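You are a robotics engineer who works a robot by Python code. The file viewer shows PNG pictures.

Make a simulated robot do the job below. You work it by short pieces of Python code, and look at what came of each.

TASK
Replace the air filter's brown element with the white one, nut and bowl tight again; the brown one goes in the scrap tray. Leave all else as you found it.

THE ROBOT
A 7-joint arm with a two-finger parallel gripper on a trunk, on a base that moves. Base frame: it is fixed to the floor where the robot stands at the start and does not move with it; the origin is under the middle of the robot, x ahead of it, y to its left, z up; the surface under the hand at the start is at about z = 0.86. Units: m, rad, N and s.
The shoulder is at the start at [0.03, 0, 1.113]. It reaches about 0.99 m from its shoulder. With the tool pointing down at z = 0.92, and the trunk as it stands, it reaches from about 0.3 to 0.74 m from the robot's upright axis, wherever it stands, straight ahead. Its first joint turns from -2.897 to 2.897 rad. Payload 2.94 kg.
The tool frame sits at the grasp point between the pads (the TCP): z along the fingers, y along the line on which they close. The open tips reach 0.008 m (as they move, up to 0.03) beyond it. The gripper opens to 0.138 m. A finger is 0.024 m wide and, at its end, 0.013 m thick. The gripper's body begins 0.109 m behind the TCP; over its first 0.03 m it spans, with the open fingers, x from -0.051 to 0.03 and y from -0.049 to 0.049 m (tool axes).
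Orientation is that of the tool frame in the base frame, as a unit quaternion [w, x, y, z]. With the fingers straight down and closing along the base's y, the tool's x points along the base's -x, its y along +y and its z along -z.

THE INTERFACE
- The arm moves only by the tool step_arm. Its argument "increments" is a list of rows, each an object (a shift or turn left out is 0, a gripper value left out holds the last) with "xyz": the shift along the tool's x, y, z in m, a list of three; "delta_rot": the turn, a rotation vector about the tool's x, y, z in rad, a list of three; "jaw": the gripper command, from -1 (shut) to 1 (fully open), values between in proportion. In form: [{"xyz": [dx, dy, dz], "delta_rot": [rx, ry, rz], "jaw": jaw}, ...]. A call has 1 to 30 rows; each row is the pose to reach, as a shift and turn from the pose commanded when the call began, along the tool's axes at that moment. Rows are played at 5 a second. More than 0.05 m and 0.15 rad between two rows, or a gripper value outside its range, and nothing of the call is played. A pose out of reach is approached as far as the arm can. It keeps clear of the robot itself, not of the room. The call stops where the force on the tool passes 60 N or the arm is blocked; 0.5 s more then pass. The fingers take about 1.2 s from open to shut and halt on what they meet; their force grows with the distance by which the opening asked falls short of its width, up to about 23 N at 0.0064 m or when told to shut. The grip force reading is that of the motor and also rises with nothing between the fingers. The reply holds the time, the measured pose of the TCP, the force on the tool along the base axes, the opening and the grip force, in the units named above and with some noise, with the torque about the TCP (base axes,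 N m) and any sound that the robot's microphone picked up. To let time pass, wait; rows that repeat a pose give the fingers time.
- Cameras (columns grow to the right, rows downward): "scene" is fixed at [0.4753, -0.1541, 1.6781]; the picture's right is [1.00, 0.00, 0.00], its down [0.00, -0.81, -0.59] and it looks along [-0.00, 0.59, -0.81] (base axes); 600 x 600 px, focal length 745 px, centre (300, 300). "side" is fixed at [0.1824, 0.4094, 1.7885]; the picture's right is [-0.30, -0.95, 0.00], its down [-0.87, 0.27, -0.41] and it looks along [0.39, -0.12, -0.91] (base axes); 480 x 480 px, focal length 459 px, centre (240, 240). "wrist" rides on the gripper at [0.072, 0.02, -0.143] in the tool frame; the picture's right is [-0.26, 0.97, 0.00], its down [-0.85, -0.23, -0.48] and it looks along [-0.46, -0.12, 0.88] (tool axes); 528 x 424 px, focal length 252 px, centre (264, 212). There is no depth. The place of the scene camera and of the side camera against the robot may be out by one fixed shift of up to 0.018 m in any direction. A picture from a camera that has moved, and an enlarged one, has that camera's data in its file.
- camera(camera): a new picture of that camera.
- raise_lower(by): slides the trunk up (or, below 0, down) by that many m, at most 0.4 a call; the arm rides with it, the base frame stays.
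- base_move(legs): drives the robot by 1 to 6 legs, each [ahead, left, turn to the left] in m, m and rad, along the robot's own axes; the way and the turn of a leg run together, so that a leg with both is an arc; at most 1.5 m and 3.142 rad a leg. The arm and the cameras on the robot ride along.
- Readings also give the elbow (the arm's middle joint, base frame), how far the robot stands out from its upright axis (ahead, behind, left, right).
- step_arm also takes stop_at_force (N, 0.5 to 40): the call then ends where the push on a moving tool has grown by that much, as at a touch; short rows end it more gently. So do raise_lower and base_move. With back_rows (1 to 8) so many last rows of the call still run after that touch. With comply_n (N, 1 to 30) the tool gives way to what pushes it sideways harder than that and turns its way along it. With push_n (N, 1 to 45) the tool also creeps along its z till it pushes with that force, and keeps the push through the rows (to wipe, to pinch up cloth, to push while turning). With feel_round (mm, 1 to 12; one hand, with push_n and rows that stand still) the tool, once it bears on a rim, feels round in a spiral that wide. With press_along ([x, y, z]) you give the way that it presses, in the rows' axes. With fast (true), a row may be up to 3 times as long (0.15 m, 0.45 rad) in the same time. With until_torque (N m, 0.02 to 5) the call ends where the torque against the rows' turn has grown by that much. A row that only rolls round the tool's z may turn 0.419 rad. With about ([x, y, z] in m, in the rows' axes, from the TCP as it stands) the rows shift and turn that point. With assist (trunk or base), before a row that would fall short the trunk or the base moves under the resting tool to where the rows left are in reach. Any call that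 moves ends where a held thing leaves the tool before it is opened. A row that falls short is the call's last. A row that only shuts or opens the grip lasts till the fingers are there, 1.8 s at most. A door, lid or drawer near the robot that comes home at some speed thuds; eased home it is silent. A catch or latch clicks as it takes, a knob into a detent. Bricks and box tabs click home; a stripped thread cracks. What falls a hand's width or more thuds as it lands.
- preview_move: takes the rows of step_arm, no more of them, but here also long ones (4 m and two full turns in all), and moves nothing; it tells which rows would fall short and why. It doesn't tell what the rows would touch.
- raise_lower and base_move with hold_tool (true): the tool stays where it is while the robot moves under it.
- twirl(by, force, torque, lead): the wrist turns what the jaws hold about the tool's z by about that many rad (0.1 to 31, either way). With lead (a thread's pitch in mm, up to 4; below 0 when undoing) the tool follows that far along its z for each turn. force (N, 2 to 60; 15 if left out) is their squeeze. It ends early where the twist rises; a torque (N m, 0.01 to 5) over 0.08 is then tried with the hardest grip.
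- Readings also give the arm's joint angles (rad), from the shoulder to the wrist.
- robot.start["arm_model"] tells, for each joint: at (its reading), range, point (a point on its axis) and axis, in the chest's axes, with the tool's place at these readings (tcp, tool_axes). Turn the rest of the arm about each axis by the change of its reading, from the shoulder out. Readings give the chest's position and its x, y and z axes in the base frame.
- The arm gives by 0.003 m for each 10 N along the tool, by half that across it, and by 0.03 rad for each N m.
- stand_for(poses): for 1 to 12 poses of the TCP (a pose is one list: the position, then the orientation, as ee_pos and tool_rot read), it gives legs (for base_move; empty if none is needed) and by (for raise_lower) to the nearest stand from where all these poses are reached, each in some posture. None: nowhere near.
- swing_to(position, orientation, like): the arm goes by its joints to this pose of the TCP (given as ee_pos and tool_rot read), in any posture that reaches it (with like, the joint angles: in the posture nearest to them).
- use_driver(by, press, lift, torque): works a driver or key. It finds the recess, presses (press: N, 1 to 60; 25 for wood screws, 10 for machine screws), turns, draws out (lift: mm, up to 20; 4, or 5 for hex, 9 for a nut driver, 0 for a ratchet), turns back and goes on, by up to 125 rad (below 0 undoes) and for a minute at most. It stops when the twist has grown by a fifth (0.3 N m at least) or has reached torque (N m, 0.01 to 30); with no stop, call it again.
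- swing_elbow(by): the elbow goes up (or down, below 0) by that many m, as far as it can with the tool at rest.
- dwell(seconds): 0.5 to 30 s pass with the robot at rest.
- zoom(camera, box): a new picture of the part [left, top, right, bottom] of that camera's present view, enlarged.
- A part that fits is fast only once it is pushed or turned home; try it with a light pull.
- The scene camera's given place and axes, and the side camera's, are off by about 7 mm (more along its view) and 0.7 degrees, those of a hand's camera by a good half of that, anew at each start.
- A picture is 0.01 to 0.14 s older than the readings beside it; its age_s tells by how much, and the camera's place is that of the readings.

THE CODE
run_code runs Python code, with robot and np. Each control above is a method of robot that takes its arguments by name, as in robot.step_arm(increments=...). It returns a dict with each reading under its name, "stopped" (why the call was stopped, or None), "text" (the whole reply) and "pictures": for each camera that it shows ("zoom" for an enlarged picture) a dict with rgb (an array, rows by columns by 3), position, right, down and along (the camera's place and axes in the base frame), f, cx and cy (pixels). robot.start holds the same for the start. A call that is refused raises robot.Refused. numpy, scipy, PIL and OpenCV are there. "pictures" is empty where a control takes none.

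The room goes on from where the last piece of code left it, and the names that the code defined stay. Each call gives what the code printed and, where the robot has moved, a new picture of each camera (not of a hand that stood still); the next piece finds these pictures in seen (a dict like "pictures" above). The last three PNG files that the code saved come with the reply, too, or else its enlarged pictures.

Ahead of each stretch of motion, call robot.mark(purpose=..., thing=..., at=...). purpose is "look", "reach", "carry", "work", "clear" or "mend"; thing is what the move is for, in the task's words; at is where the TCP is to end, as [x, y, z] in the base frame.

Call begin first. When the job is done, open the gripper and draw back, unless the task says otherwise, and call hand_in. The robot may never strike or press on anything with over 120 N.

Request:
begin()

```text
The code runs in /workdir/runs/start0.
clock: 0.0
ee_pos: [0.4053, 0.1148, 1.1776]
tool_rot: [0.0, 0.0, 1.0, -0.001]
wrist_force: [0.9, 0.1, -0.4]
torque: [0.03, 0.02, 0.01]
opening: 0.1384
grasp_force: 0.0
joint angles: [-0.452, 0.019, -0.157, 1.714, 0.003, 1.408, 0.293]
elbow: [0.07, 0.0153, 1.4717]
trunk travel left (down, up): [-0.333, 0.12]
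robot x, y, heading: [-0.0039, 0.0008, 0.0]
stands out: [0.456, 0.283, 0.283, 0.283]
chest position: [0.0008, -0.0006, 1.1133]
chest axes: [[1.0, 0.0, 0.0], [0.0, 1.0, 0.0], [0.0, 0.0, 1.0]]
at 0 s; pictures: scene, wrist, side
```

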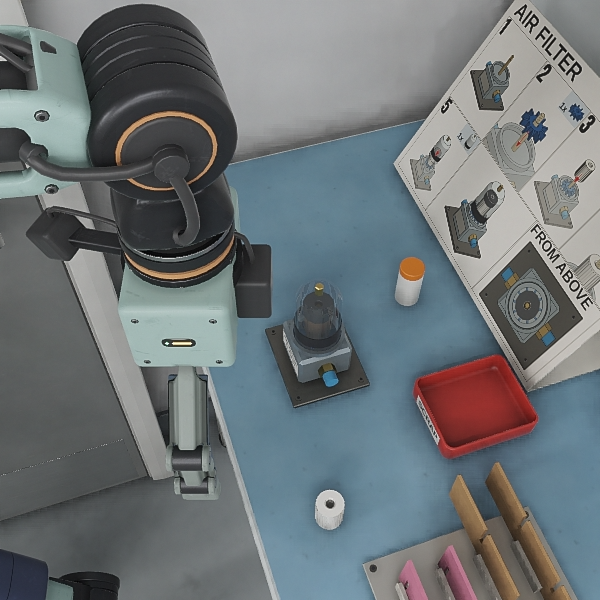

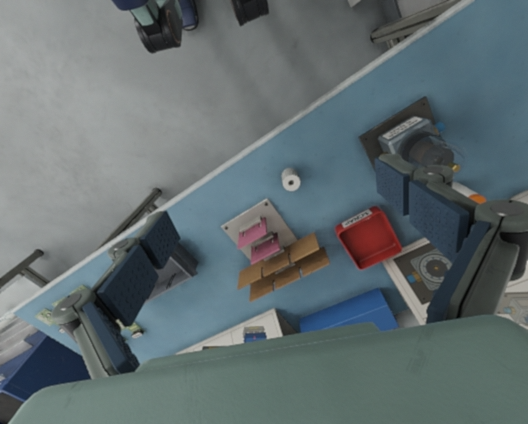

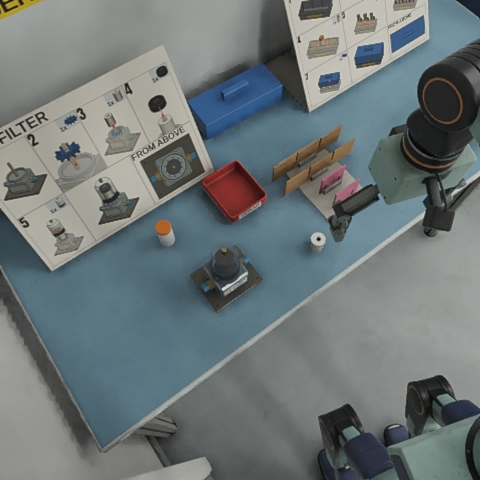

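```python
from PIL import Image
print(robot.start.keys())
for k,p in robot.start['pictures'].items():
    print(k,{a:b for a,b in p.items() if a!='rgb'})
print(robot.start['arm_model'])
def z(cam,box,name=None):
    r=robot.zoom(camera=cam,box=box)
    p=r['pictures']['zoom']
    if name: Image.fromarray(p['rgb']).save(name)
    return p
z1=z('side',[0,40,220,260],'a.png')
z2=z('scene',[255,270,385,410],'b.png')
z3=z('side',[185,235,265,315],'c.png')
print({a:b for a,b in z2.items() if a!='rgb'}, z2['rgb'].shape)
```

```text
dict_keys(['stopped', 'text', 'clock', 'ee_pos', 'tool_rot', 'wrist_force', 'torque', 'opening', 'grasp_force', 'joint angles', 'elbow', 'trunk travel left (down, up)', 'robot x, y, heading', 'stands out', 'chest position', 'chest axes', 'pictures', 'arm_model'])
scene {'position': array([ 0.4753, -0.1541,  1.6781]), 'right': array([1.    , 0.0023, 0.    ]), 'down': array([ 0.0019, -0.8086, -0.5883]), 'along': array([-0.0014,  0.5883, -0.8086]), 'f': 744.9, 'cx': 300.0, 'cy': 300.0, 'age_s': 0.074}
wrist {'position': array([0.3335, 0.1337, 1.3218]), 'right': array([0.2623, 0.965 , 0.0011]), 'down': array([ 0.8489, -0.2312,  0.4753]), 'along': array([ 0.4589, -0.1237, -0.8798]), 'f': 252.5, 'cx': 264.0, 'cy': 212.0, 'age_s': 0.022}
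side {'position': array([0.1824, 0.4094, 1.7885]), 'right': array([-0.2984, -0.9545,  0.    ]), 'down': array([-0.8722,  0.2727, -0.4061]), 'along': array([ 0.3876, -0.1212, -0.9138]), 'f': 459.1, 'cx': 240.0, 'cy': 240.0, 'age_s': 0.089}
{'at': [-0.45134, 0.01937, -0.15778, 1.71391, 0.00314, 1.40848, 0.29304], 'range': [[-2.86234, 2.86234], [-1.46608, 2.05949], [-2.56563, 2.56563], [0.03491, 2.56563], [-2.86234, 2.86234], [-2.00713, 2.00713], [-3.00197, 3.00197]], 'point': [[0.03, 0.0, -0.14], [0.03, 0.0, 0.0], [0.0319, 0.0009, 0.108], [0.069, 0.0129, 0.3593], [0.1801, 0.0466, 0.3749], [0.405, 0.1144, 0.3364], [0.405, 0.1144, 0.2664]], 'axis': [[0.0, 0.0, -1.0], [-0.4361, 0.8999, 0.0], [0.0175, 0.0085, 0.9998], [-0.2893, 0.9572, -0.003], [0.9448, 0.2851, -0.1617], [-0.2889, 0.9574, 0.0001], [0.0, 0.0001, -1.0]], 'slides': [False, False, False, False, False, False, False], 'tcp': [0.405, 0.1144, 0.0644], 'tool_axes': [[-1.0, 0.0, 0.0], [0.0, 1.0, 0.0001], [0.0, 0.0001, -1.0]]}
{'position': array([ 0.4753, -0.1541,  1.6781]), 'right': array([1.    , 0.0023, 0.    ]), 'down': array([ 0.0019, -0.8086, -0.5883]), 'along': array([-0.0014,  0.5883, -0.8086]), 'f': 3192.5, 'cx': 214.3, 'cy': 128.6, 'age_s': 0.074} (600, 600, 3)
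at 0 s; pictures: a.png, b.png, c.png
```

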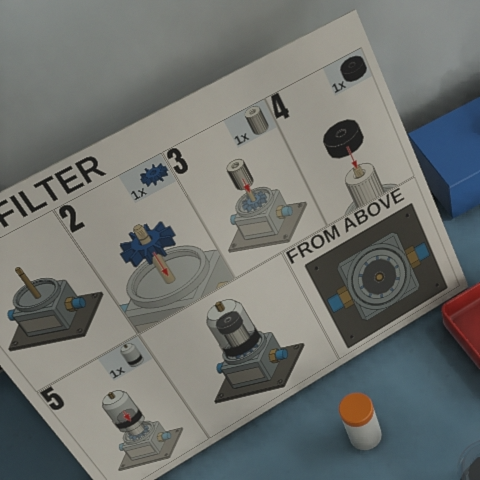

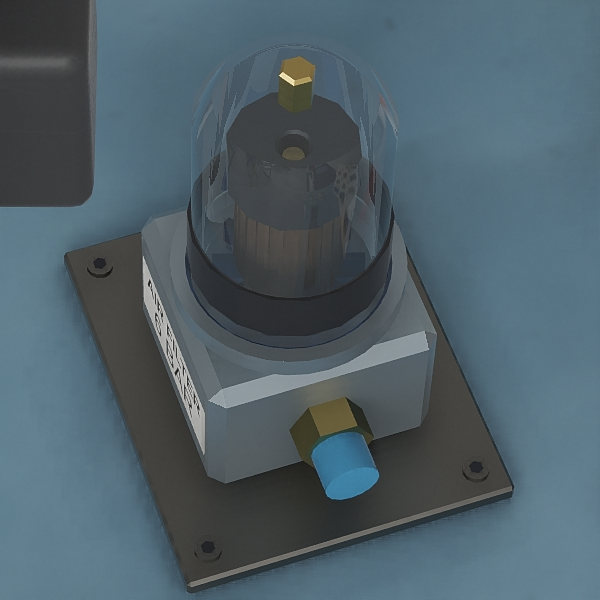

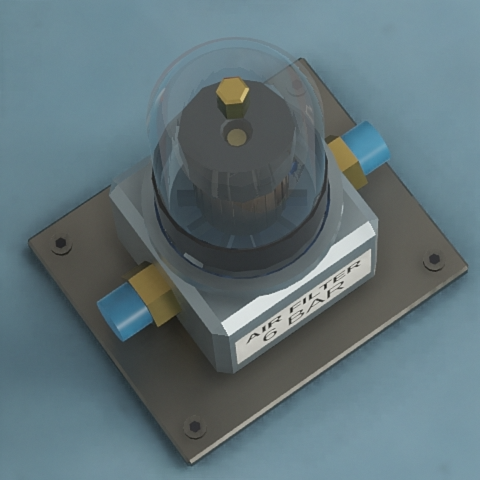

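```python
z('scene',[390,0,600,210],'a.png')
z('scene',[400,110,540,250],'b.png')
z('side',[100,50,200,150],'c.png')
```

```text
at 0 s; pictures: a.png, b.png, c.png
```

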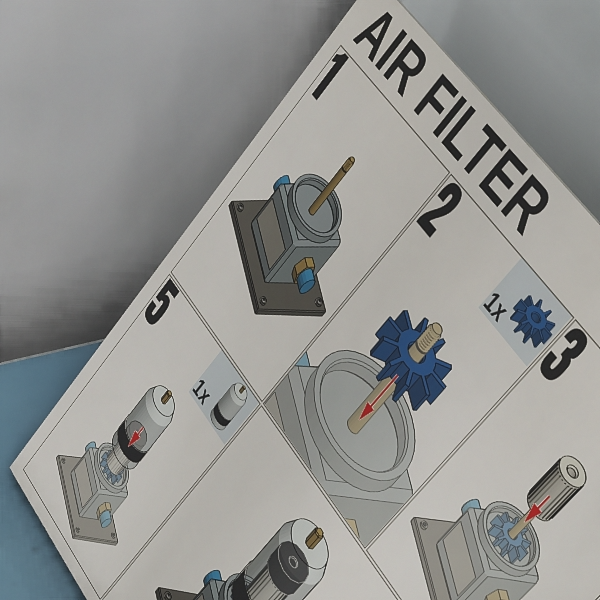

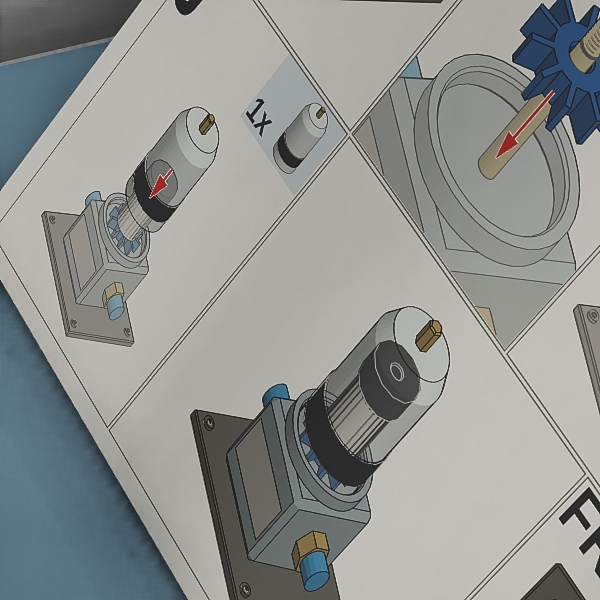

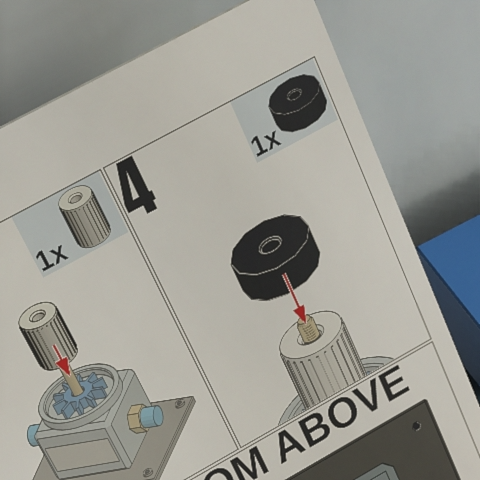

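```python
z('scene',[280,460,380,560],'a.png')
z('side',[20,180,110,270],'b.png')
z('side',[280,200,360,280],'c.png')
```

```text
at 0 s; pictures: a.png, b.png, c.png
```

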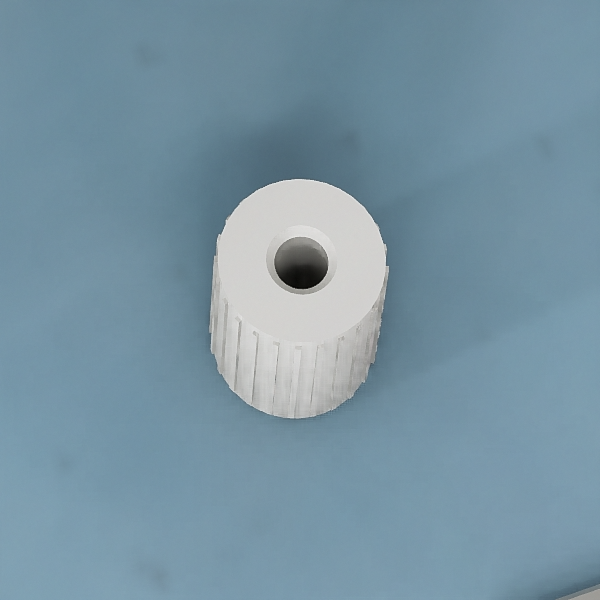

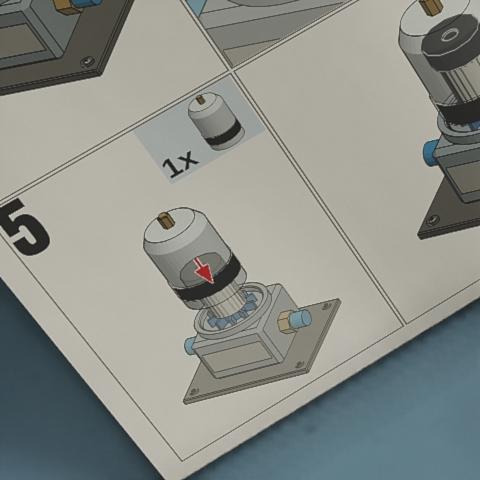

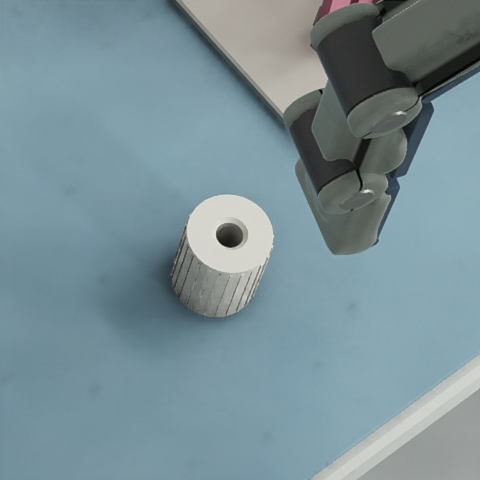

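```python
from scipy.spatial.transform import Rotation as R
def ray(p,u,v):
    d=p['along']+p['right']*(u-p['cx'])/p['f']+p['down']*(v-p['cy'])/p['f']
    return np.array(p['position']),d/np.linalg.norm(d)
def tri(*rs):
    A=np.zeros((3,3));b=np.zeros(3)
    for o,d in rs:
        M=np.eye(3)-np.outer(d,d);A+=M;b+=M@o
    x=np.linalg.solve(A,b)
    return x.round(4),[round(float(np.linalg.norm(np.cross(x-o,d))),4) for o,d in rs]
def onz(p,u,v,zz):
    o,d=ray(p,u,v);return (o+d*(zz-o[2])/d[2])
def proj(p,x):
    d=np.array(x)-p['position'];a=d@p['along']
    return np.array([p['cx']+p['f']*(d@p['right'])/a,p['cy']+p['f']*(d@p['down'])/a])
for n,a,b in [('drain',(297,68),(233,90)),('stud',(293,153),(236,137)),('s1',(208,547),(434,260)),('s2',(99,265),(194,427)),('s3',(476,468),(296,83)),('c1',(187,587),(467,268)),('c2',(65,253),(189,462))]:
    print(n,tri(ray(z2,*a),ray(z3,*b)))
ze=z('scene',[280,460,380,560]);zs=z('side',[280,200,360,280])
print('white top',tri(ray(ze,301.5,260),ray(zs,230,233)))
w1=z('wrist',[350,85,480,195],'a.png')
w2=z('wrist',[250,140,338,211],'b.png')
print({a:b for a,b in w1.items() if a!='rgb'}, w1['rgb'].shape)
```

```text
drain (array([0.4959, 0.3415, 1.024 ]), [0.0006, 0.0006])
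stud (array([0.4958, 0.3418, 0.9862]), [0.0007, 0.0007])
s1 (array([0.4728, 0.2804, 0.8805]), [0.0004, 0.0004])
s2 (array([0.4402, 0.3766, 0.8797]), [0.0008, 0.0008])
s3 (array([0.5502, 0.3064, 0.8808]), [0.0011, 0.0011])
c1 (array([0.4673, 0.2697, 0.8772]), [0.0008, 0.0008])
c2 (array([0.4296, 0.3816, 0.8784]), [0.0006, 0.0006])
white top (array([0.507 , 0.1362, 0.9133]), [0.0004, 0.0004])
{'position': array([0.3335, 0.1337, 1.3218]), 'right': array([0.2623, 0.965 , 0.0011]), 'down': array([ 0.8489, -0.2312,  0.4753]), 'along': array([ 0.4589, -0.1237, -0.8798]), 'f': 973.2, 'cx': -318.0, 'cy': 489.5, 'age_s': 0.022} (424, 528, 3)
at 0 s; pictures: a.png, b.png
```

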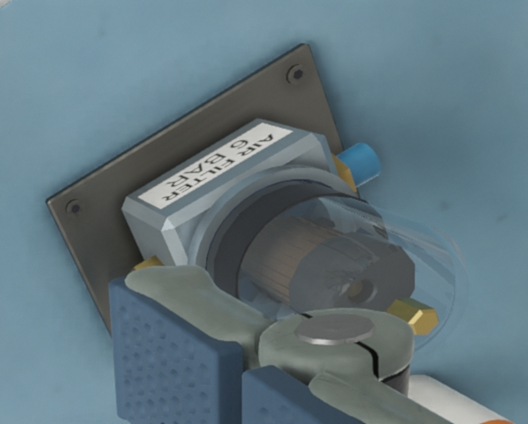

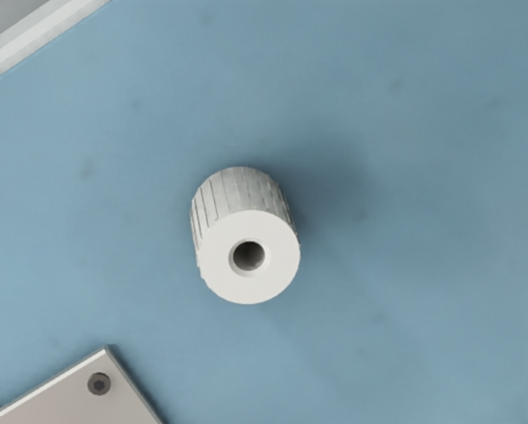

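```python
for n,X,p,uv in [('drain',[0.4959,0.3415,1.024],w1,(425,322)),('stud',[0.4958,0.3418,0.9862],w1,(352,289)),('s1',[0.4728,0.2804,0.8805],w1,(74,208)),('s2',[0.4402,0.3766,0.8797],w1,(297,74)),('white',[0.507,0.1362,0.9133],w2,(249,257))]:
    o,d=ray(p,*uv);X=np.array(X);q=o+d*((X-o)@d)
    print(n,proj(p,X).round(1),uv,(q-X).round(4),d.round(2))
g1=z('scene',[130,380,260,510],'a.png')
g2=z('side',[320,130,480,290],'b.png')
Image.fromarray(robot.start['pictures']['wrist']['rgb']).resize((1056,848),Image.LANCZOS).save('c.png')
```

```text
drain [442.2 327.5] (425, 322) [-0.0017 -0.0033 -0.0032] [ 0.4   0.51 -0.76]
stud [369.5 291.9] (352, 289) [-0.0012 -0.0042 -0.0031] [ 0.38  0.48 -0.79]
s1 [ 80.3 208.3] (74, 208) [-0.0006 -0.0024 -0.0009] [ 0.29  0.3  -0.91]
s2 [306.9  70.3] (297, 74) [ 0.0008 -0.0031 -0.0015] [ 0.21  0.47 -0.86]
white [248.  266.9] (249, 257) [-0.0025  0.001  -0.001 ] [ 0.39  0.01 -0.92]
at 0 s; pictures: a.png, b.png, c.png
```

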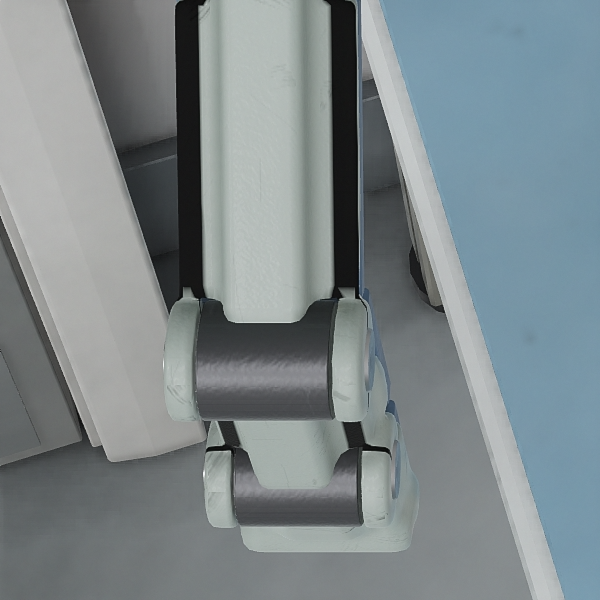

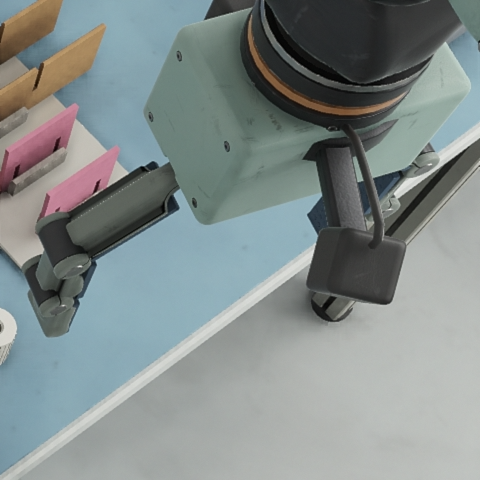

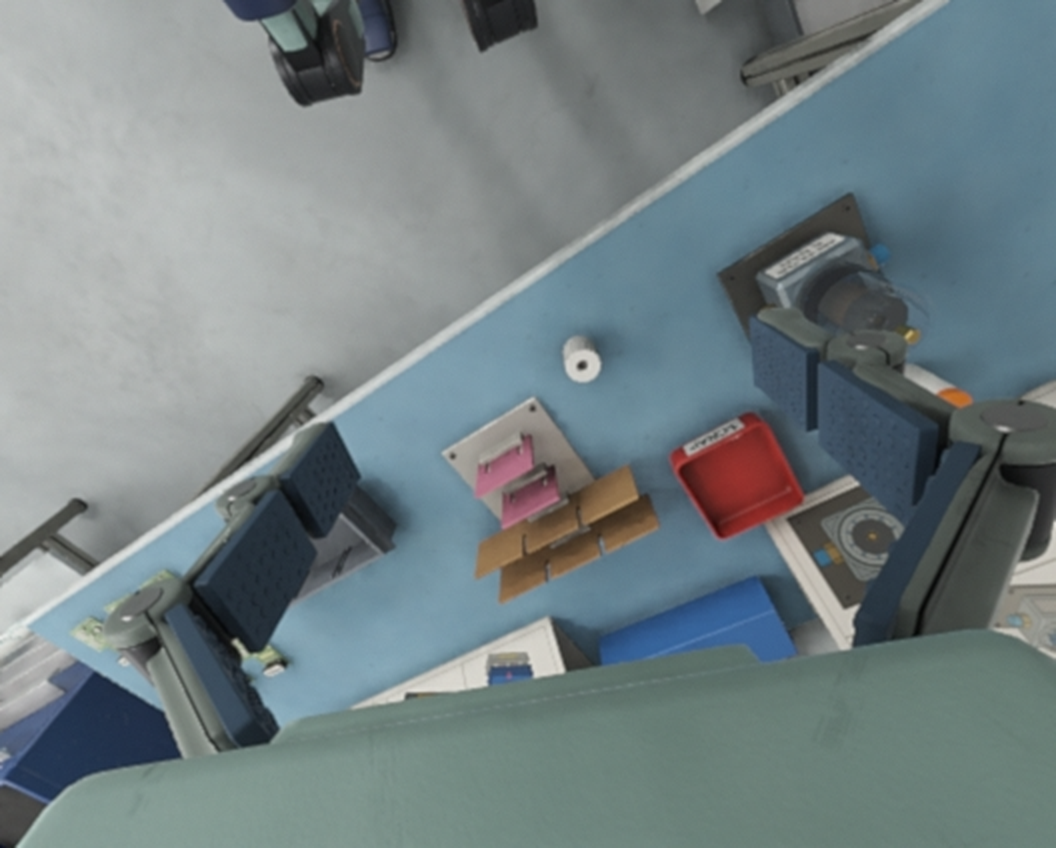

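```python
import cv2
def draw(p,pts,name,col=(255,0,0),r=2):
    im=np.ascontiguousarray(p['rgb']).copy()
    for x in pts:
        u,v=proj(p,x)
        cv2.circle(im,(int(round(u*16)),int(round(v*16))),int(r*16),col,-1,cv2.LINE_AA,4)
    Image.fromarray(im).save(name)
e=np.array(robot.start['ee_pos'])
pts=[e+[sx*0.012,sy*(0.0692+t),-0.008] for sx in(-1,1) for sy in(-1,1) for t in(0,0.013)]
draw(g1,pts,'a.png');draw(z('side',[310,180,390,260]),pts,'b.png')
draw(z('wrist',[100,100,460,390]),pts,'c.png')
```

```text
at 0 s; pictures: a.png, b.png, c.png
```

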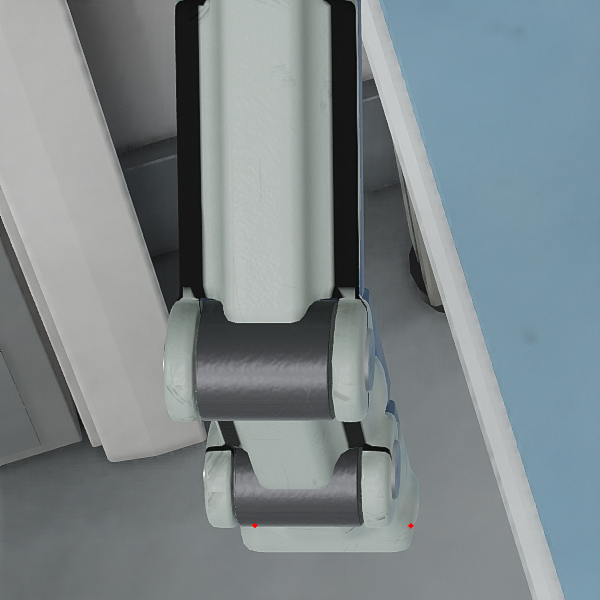

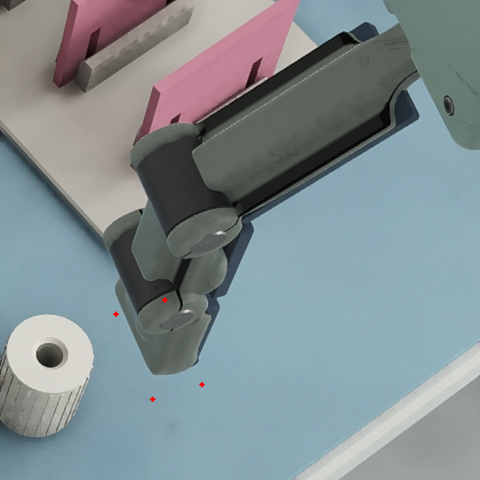

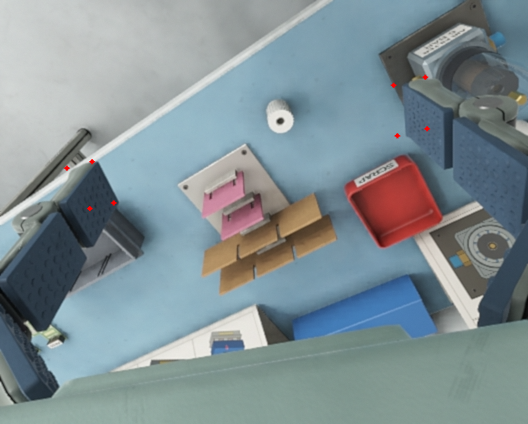

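```python
def circ(p,im,c,rad,col=(255,0,0),n=48):
    for a in np.linspace(0,2*np.pi,n,endpoint=False):
        u,v=proj(p,np.array(c)+[rad*np.cos(a),rad*np.sin(a),0])
        cv2.circle(im,(int(round(u*16)),int(round(v*16))),14,col,-1,cv2.LINE_AA,4)
def up(p,s,gain=1.0):
    q=dict(p);im=cv2.resize(p['rgb'],None,fx=s,fy=s,interpolation=cv2.INTER_CUBIC)
    q['rgb']=np.clip(im.astype(float)*gain,0,255).astype(np.uint8);q['f']=p['f']*s;q['cx']=p['cx']*s;q['cy']=p['cy']*s;return q
ax=np.array([0.4958,0.3416])
def over(p,L,name,s=1.6,gain=1.4,ax=ax):
    q=up(p,s,gain);im=q['rgb'].copy()
    cols=[(255,0,0),(0,255,0),(255,255,0),(0,255,255),(255,0,255),(255,128,0),(255,255,255),(0,0,255)]
    for i,(zz,rr) in enumerate(L): circ(q,im,[ax[0],ax[1],zz],rr,cols[i%8])
    Image.fromarray(im).save(name)
L=[(0.924,0.034),(0.932,0.0335),(0.941,0.0285),(0.957,0.0285),(0.992,0.018),(0.974,0.018),(1.012,0.021),(1.002,0.0275)]
over(z2,L,'a.png',ax=ax+[0.0006,0]);over(z3,L,'b.png',s=2,ax=ax-[0.0006,0])
Image.fromarray(up(z('scene',[270,275,370,375]),1.6,1.7)['rgb']).save('c.png')
```

```text
at 0 s; pictures: a.png, b.png, c.png
```

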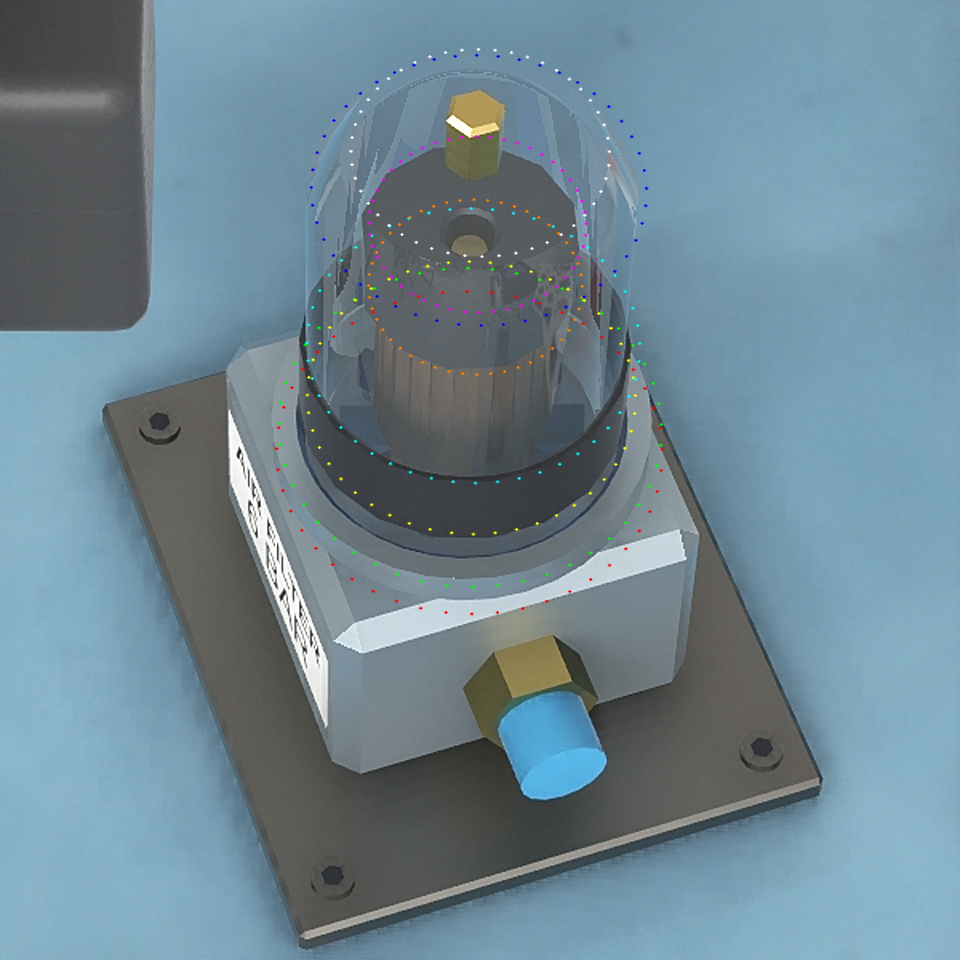

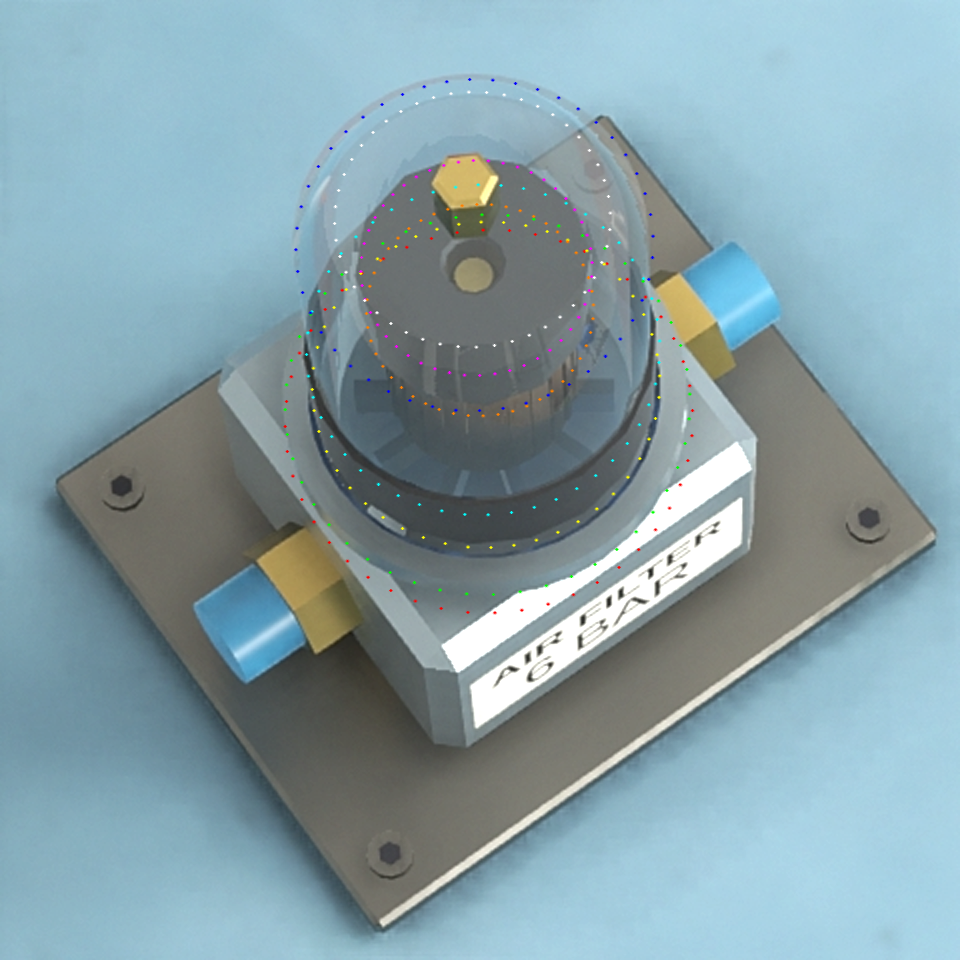

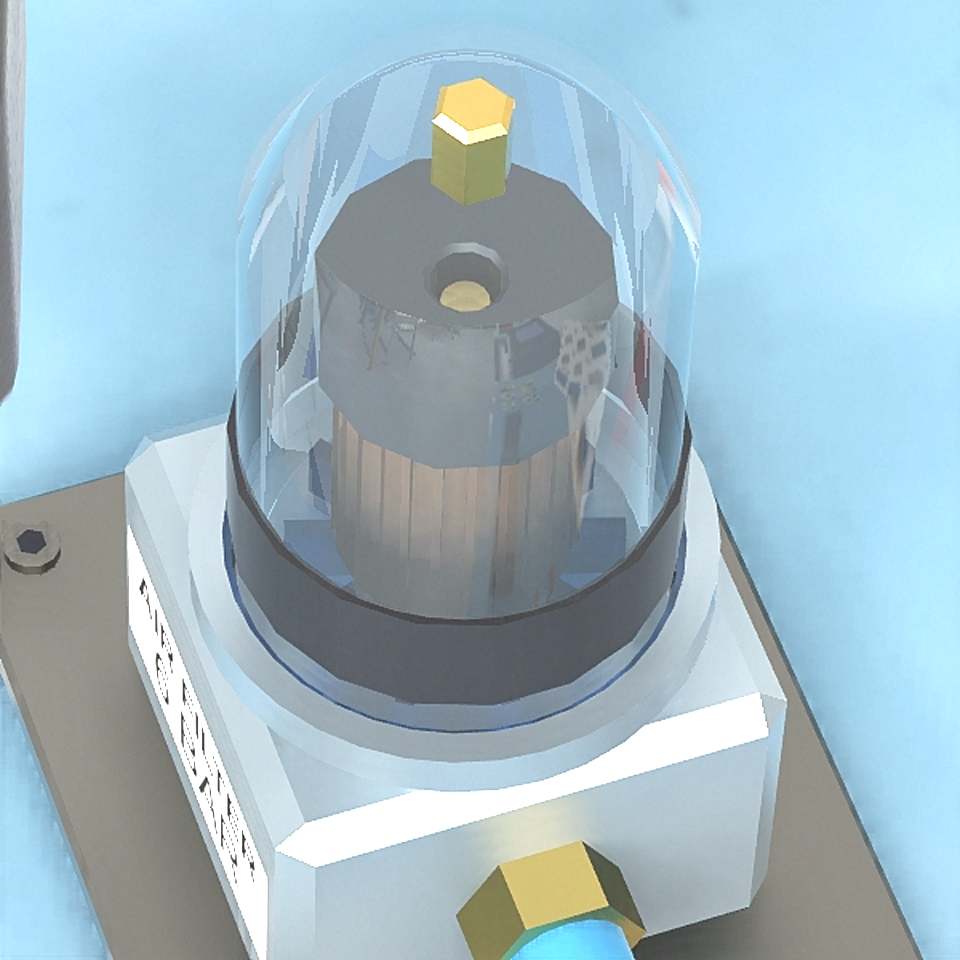

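```python
last=robot.start
def Rq(q): return R.from_quat([q[1],q[2],q[3],q[0]])
R0=R.from_matrix(np.diag([-1.,1,-1]))
def Ry(yaw): return R.from_rotvec([0,0,yaw])*R0
def yaw_of(r):
    m=Rq(r['tool_rot']).as_matrix();return float(np.arctan2(-m[1,0],-m[0,0]))
def J(w): return float(np.clip(w/0.0692-1,-1,1))
def show(r):
    print(r['text'] if r.get('stopped') else {k:r[k] for k in ['clock','ee_pos','wrist_force','torque','opening','grasp_force','joint angles']}, 'yaw',round(yaw_of(r),3),'z-axis',Rq(r['tool_rot']).as_matrix()[:,2].round(4))
def plan(wps,yaw=None,jaw=None,jaw0=None,v=0.04,blend=0.03,acc=0.014,turn=(0,1),jw=(0,0.7),p0=None,Rc=None,w=0.135):
    p0=np.array(last['ee_pos'] if p0 is None else p0,float);Rc=Rq(last['tool_rot']) if Rc is None else Rc
    P=[p0]+[np.array(x,float) for x in wps];pts=[P[0]]
    for i in range(1,len(P)-1):
        a,b,c=P[i-1],P[i],P[i+1];la,lc=np.linalg.norm(a-b),np.linalg.norm(c-b)
        bl=blend[i-1] if isinstance(blend,(list,tuple)) else blend
        A=b+(a-b)/la*min(bl,la*(1 if i==1 else .5));C=b+(c-b)/lc*min(bl,lc*(1 if i==len(P)-2 else .5))
        for t in np.linspace(0,1,15): pts.append((1-t)**2*A+2*t*(1-t)*b+t*t*C)
    pts.append(P[-1]);pts=np.array(pts)
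    s=np.r_[0,np.cumsum(np.linalg.norm(np.diff(pts,axis=0),axis=1))];Lg=s[-1]
    rv=np.zeros(3) if yaw is None else (Rc.inv()*Ry(yaw)).as_rotvec()
    ang=np.linalg.norm(rv)
    vm=min(v/max(Lg,1e-6),w*(turn[1]-turn[0])/max(ang,1e-6),1);am=min(acc/max(Lg,1e-6),0.06/max(ang,1e-6),1)
    for n in range(1,31):
        st=np.array([min(vm,am*(i+.7),am*(n-i-.4)) for i in range(n)])
        if st.sum()>=1: break
    u=np.cumsum(st)/st.sum();rows=[]
    if jaw0 is None: jaw0=J(last['opening'])
    for f in u:
        x=np.array([np.interp(f*Lg,s,pts[:,k]) for k in range(3)])
        g=np.clip((f-turn[0])/(turn[1]-turn[0]),0,1)
        row={'xyz':Rc.inv().apply(x-p0).tolist(),'delta_rot':(rv*g).tolist()}
        if jaw is not None: row['jaw']=float(jaw0+(jaw-jaw0)*np.clip((f-jw[0])/(jw[1]-jw[0]),0,1))
        rows.append(row)
    return rows
def run(rows,**kw):
    global last
    last=robot.step_arm(increments=rows,**kw);show(last);return last
rows=plan([[0.495,0.340,1.11],[0.495,0.340,1.065]],yaw=-np.pi/2,jaw=J(0.085),blend=0.04)
print(len(rows));print(robot.preview_move(increments=rows)['text'])
print(robot.camera(camera='wrist').keys())
```

```text
14
every row is in reach
dict_keys(['stopped', 'text', 'taken', 'pictures'])
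at 0 s; pictures: scene, wrist, side
```

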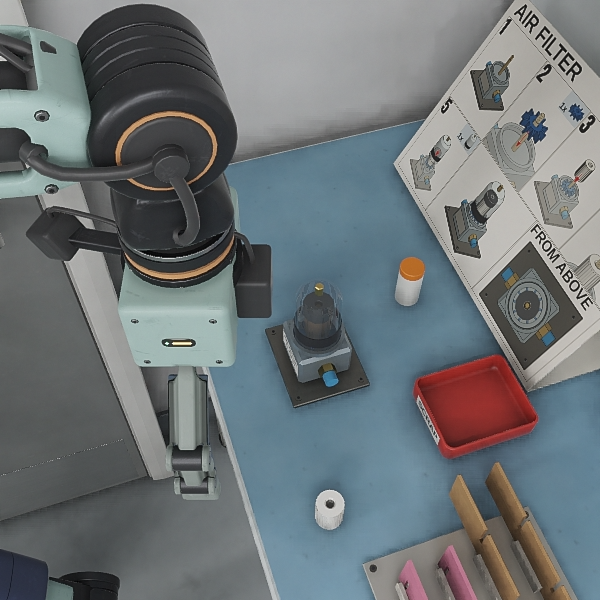

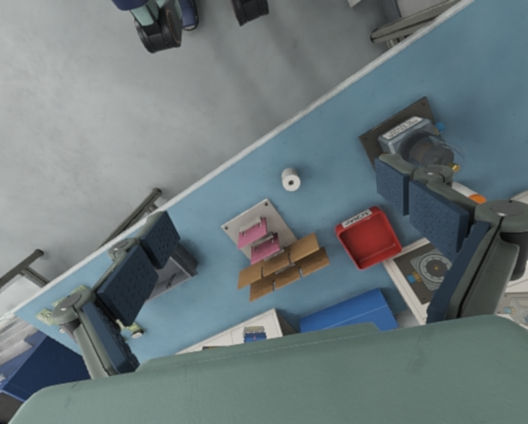

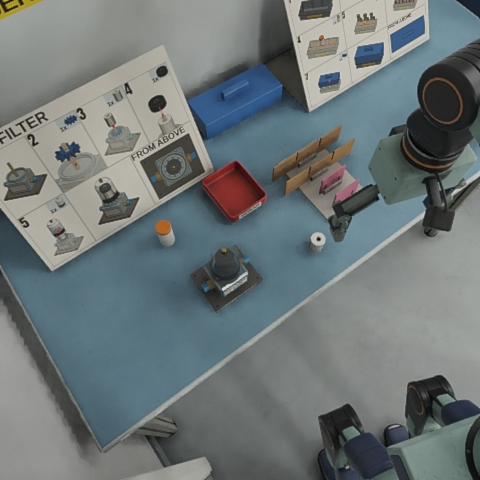

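```python
SZ={'wrist':(528,424),'scene':(600,600),'side':(480,480)}
def mosaic(cam,k=4):
    W,H=SZ[cam];im=np.zeros((H*k,W*k,3),np.uint8);pos=[];q=None
    for i in range(k):
        for j in range(k):
            p=z(cam,[j*W//k,i*H//k,(j+1)*W//k,(i+1)*H//k]);im[i*H:(i+1)*H,j*W:(j+1)*W]=p['rgb'];pos.append(p['position'])
            if q is None:q=dict(p)
    q['rgb']=im;q['position']=np.mean(pos,0);q['sd']=np.std(pos,0);q['ee']=np.array(last['ee_pos']);q['rot']=last['tool_rot'];return q
M0={c:mosaic(c) for c in SZ}
print({a:b for a,b in M0['wrist'].items() if a!='rgb'})
robot.mark(purpose='reach',thing='bowl',at=[0.495,0.340,0.99])
run(rows)
M1={c:mosaic(c) for c in SZ}
z('wrist',[164,110,364,270],'a.png');z('scene',[230,190,410,370],'b.png')
```

```text
{'position': array([0.3335, 0.1337, 1.3218]), 'right': array([0.2623, 0.965 , 0.0011]), 'down': array([ 0.8489, -0.2312,  0.4753]), 'along': array([ 0.4589, -0.1237, -0.8798]), 'f': 1010.0, 'cx': 1056.0, 'cy': 848.0, 'age_s': 0.022, 'sd': array([5.55111512e-17, 2.77555756e-17, 2.22044605e-16]), 'ee': array([0.4053, 0.1148, 1.1776]), 'rot': [0.0, 0.0, 1.0, -0.001]}
{'clock': 3.3, 'ee_pos': [0.4948, 0.3394, 1.0656], 'wrist_force': [0.6, -0.5, 0.1], 'torque': [0.02, -0.01, 0.0], 'opening': 0.0846, 'grasp_force': 0.0, 'joint angles': [-0.764, 0.597, -0.216, 1.239, 0.124, 1.318, 2.126]} yaw -1.571 z-axis [-0.0028 -0.0028 -1.    ]
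at 3 s; pictures: scene, wrist, side, a.png, b.png
```

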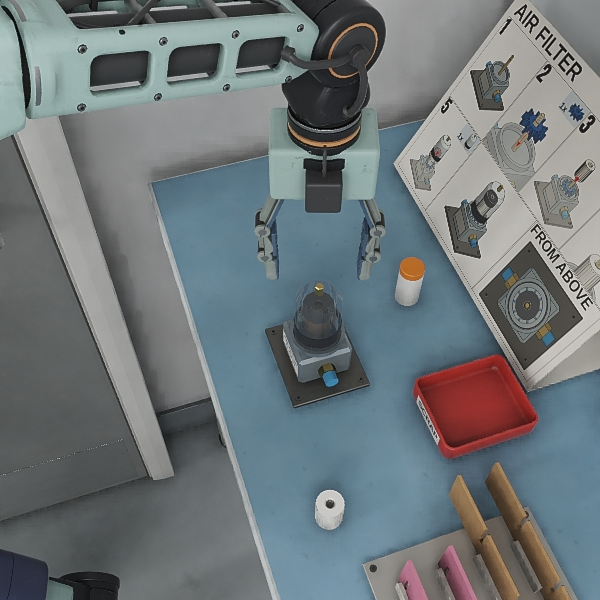

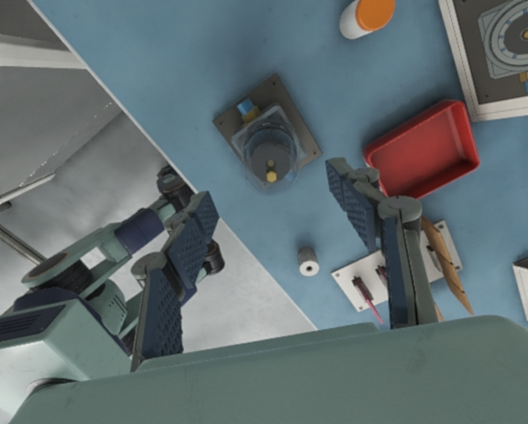

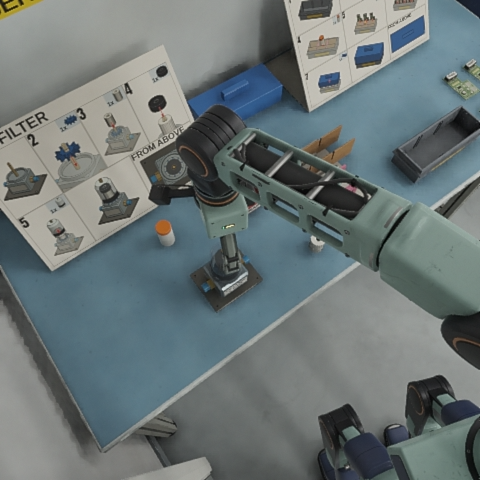

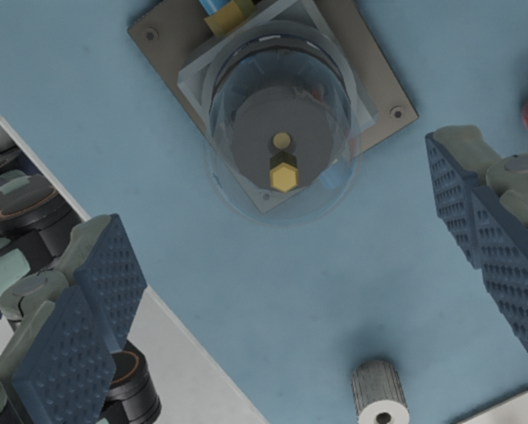

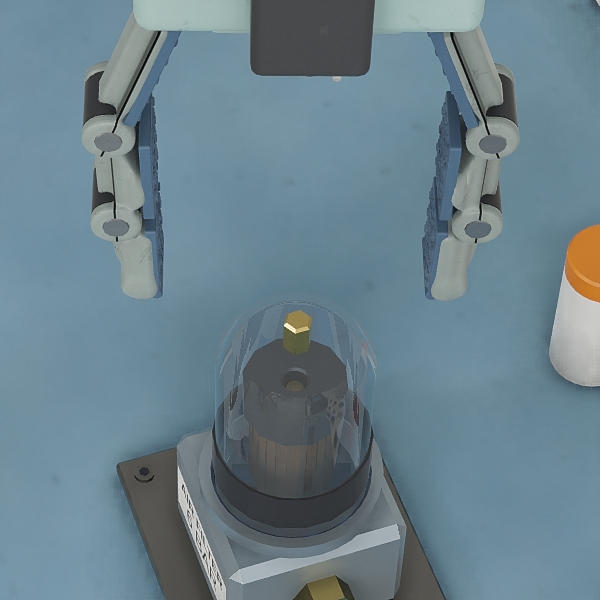

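```python
def sheet(items,name,half=40,s=3,cols=5,gain=1.3):
    # items: (label,pic,(u,v))
    T=[];n=2*half*s
    for lab,p,uv in items:
        Mx=np.array([[s,0,n/2-0.5-s*(uv[0]-0.5)],[0,s,n/2-0.5-s*(uv[1]-0.5)]])
        t=cv2.warpAffine(p['rgb'],Mx,(n,n),flags=cv2.INTER_CUBIC);t=np.clip(t*gain,0,255).astype(np.uint8)
        c=n//2
        for a,b in [(-14,-5),(5,14)]:
            cv2.line(t,(c+a,c),(c+b,c),(255,0,0),1);cv2.line(t,(c,c+a),(c,c+b),(255,0,0),1)
        cv2.putText(t,lab,(3,14),0,0.45,(255,255,0),1);t[0,:]=255;t[:,0]=255;T.append(t)
    while len(T)%cols:T.append(np.zeros_like(T[0]))
    Image.fromarray(np.vstack([np.hstack(T[i:i+cols]) for i in range(0,len(T),cols)])).save(name)
F={'drain':[0.4959,0.3415,1.024],'stud':[0.4958,0.3418,0.9862],'s1':[0.4728,0.2804,0.8805],'s2':[0.4402,0.3766,0.8797],'s3':[0.5502,0.3064,0.8808],'s4':[0.5176,0.4026,0.880],'white':[0.507,0.1362,0.9133]}
F['g1']=onz(M0['scene'],372*4,568*4,0.881);F['cap']=tri(ray(M0['scene'],412*4,267*4),ray(M0['side'],163*4,226*4))[0]
V={'sc':M0['scene'],'si':M0['side'],'w0':M0['wrist'],'w1':M1['wrist']}
obs={(v,f):proj(V[v],F[f]) for v in V for f in F}
sheet([(v+' '+f,V[v],obs[v,f]) for v in ['sc','si'] for f in F],'a.png',half=25,s=4,cols=5)
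sheet([(v+' '+f,V[v],obs[v,f]) for v in ['w0','w1'] for f in F],'b.png',half=50,s=2,cols=5)
print(F)
```

```text
{'drain': [0.4959, 0.3415, 1.024], 'stud': [0.4958, 0.3418, 0.9862], 's1': [0.4728, 0.2804, 0.8805], 's2': [0.4402, 0.3766, 0.8797], 's3': [0.5502, 0.3064, 0.8808], 's4': [0.5176, 0.4026, 0.88], 'white': [0.507, 0.1362, 0.9133], 'g1': array([0.55025393, 0.07841936, 0.881     ]), 'cap': array([0.6179, 0.4374, 0.9387])}
at 3 s; pictures: a.png, b.png
```

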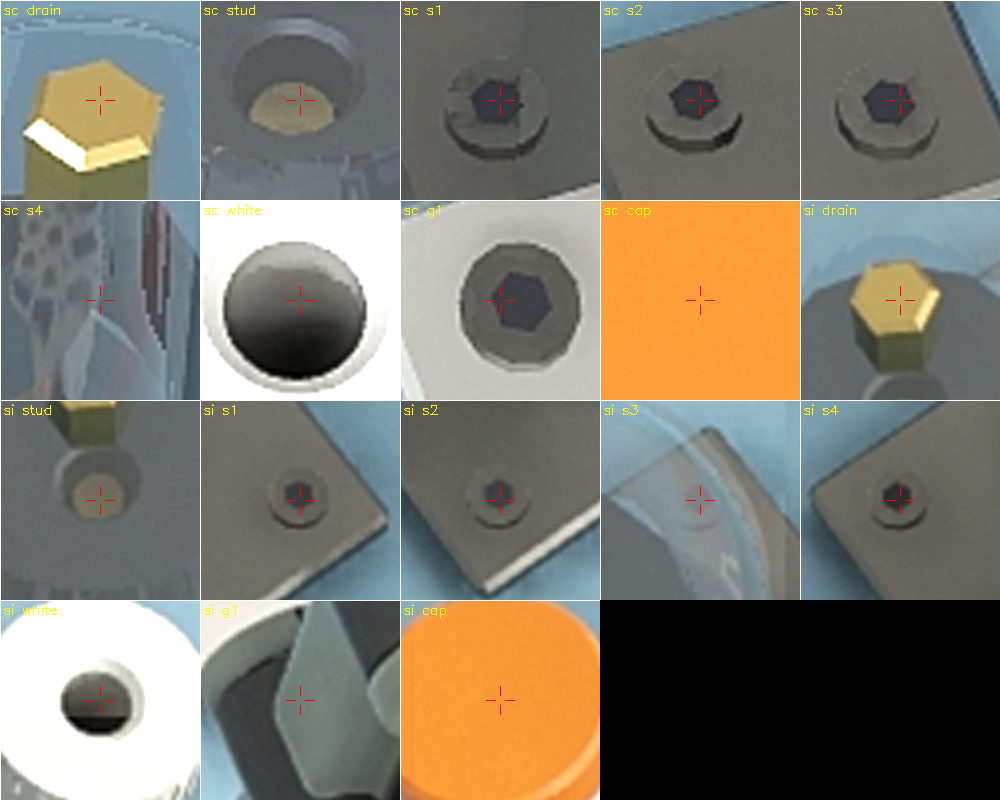

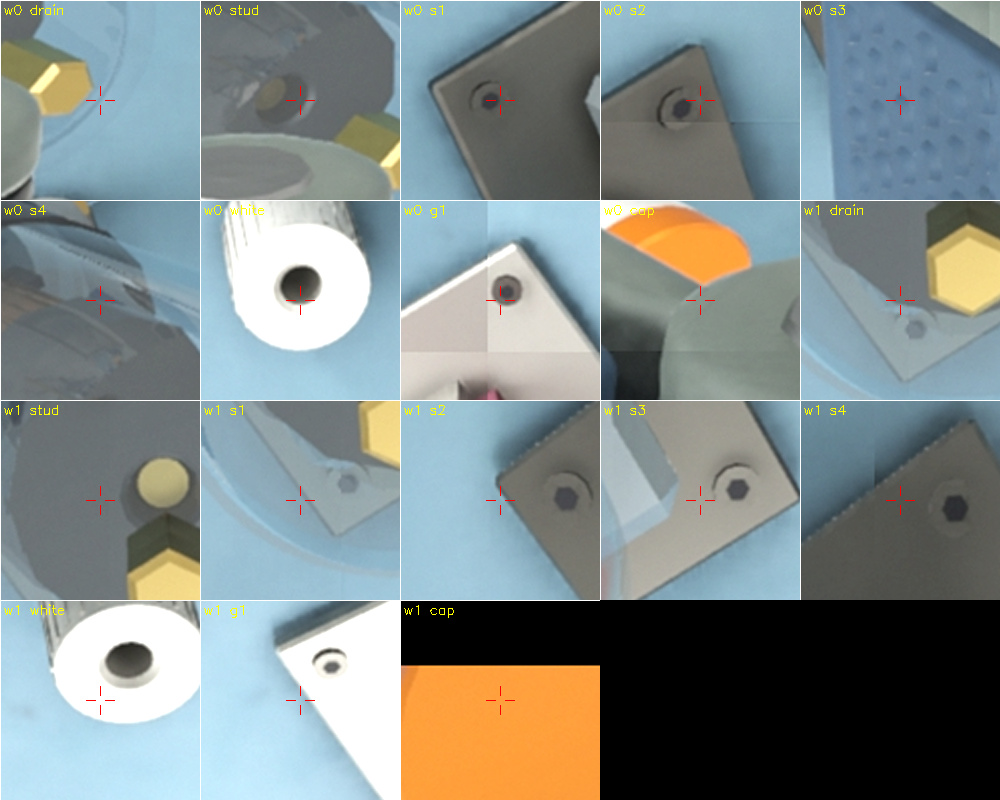

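```python
off={('sc','drain'):(-4,4),('sc','stud'):(-8,16),('sc','s1'):(-3,2),('sc','s2'):(-6,-1),('sc','s3'):(-11,2),('sc','g1'):(21,1),('si','drain'):(-6,-4),('si','stud'):(-2,-2),('si','s1'):(-1,-6),('si','s2'):(-1,-6),('si','s4'):(-3,-5)}
O={k:obs[k]+np.array(v)/4 for k,v in off.items()}
off={('w0','drain'):(-34,-12),('w0','stud'):(-28,-5),('w0','s1'):(-10,1),('w0','s2'):(-18,8),('w0','white'):(2,-13),('w0','g1'):(7,-8),('w1','drain'):(68,-29),('w1','stud'):(63,-18),('w1','s1'):(47,-17),('w1','s2'):(66,-2),('w1','s3'):(37,-11),('w1','s4'):(55,9),('w1','white'):(29,-35),('w1','g1'):(31,-33)}
O.update({k:obs[k]+np.array(v)/2 for k,v in off.items()})
O['sc','white']=np.array([1321,2013.3]);O['si','white']=np.array([1273.3,955.3])
def crop(p,box,name,s=1,gain=1.5):
    im=p['rgb'][box[1]:box[3],box[0]:box[2]];im=cv2.resize(im,None,fx=s,fy=s,interpolation=cv2.INTER_CUBIC)
    Image.fromarray(np.clip(im*gain,0,255).astype(np.uint8)).save(name)
crop(M1['wrist'],[500,700,950,1150],'a.png',2)
crop(M1['wrist'],[1270,580,1720,1030],'b.png',2)
crop(M1['side'],[780,840,1080,1140],'c.png',3)
```

```text
at 3 s; pictures: a.png, b.png, c.png
```

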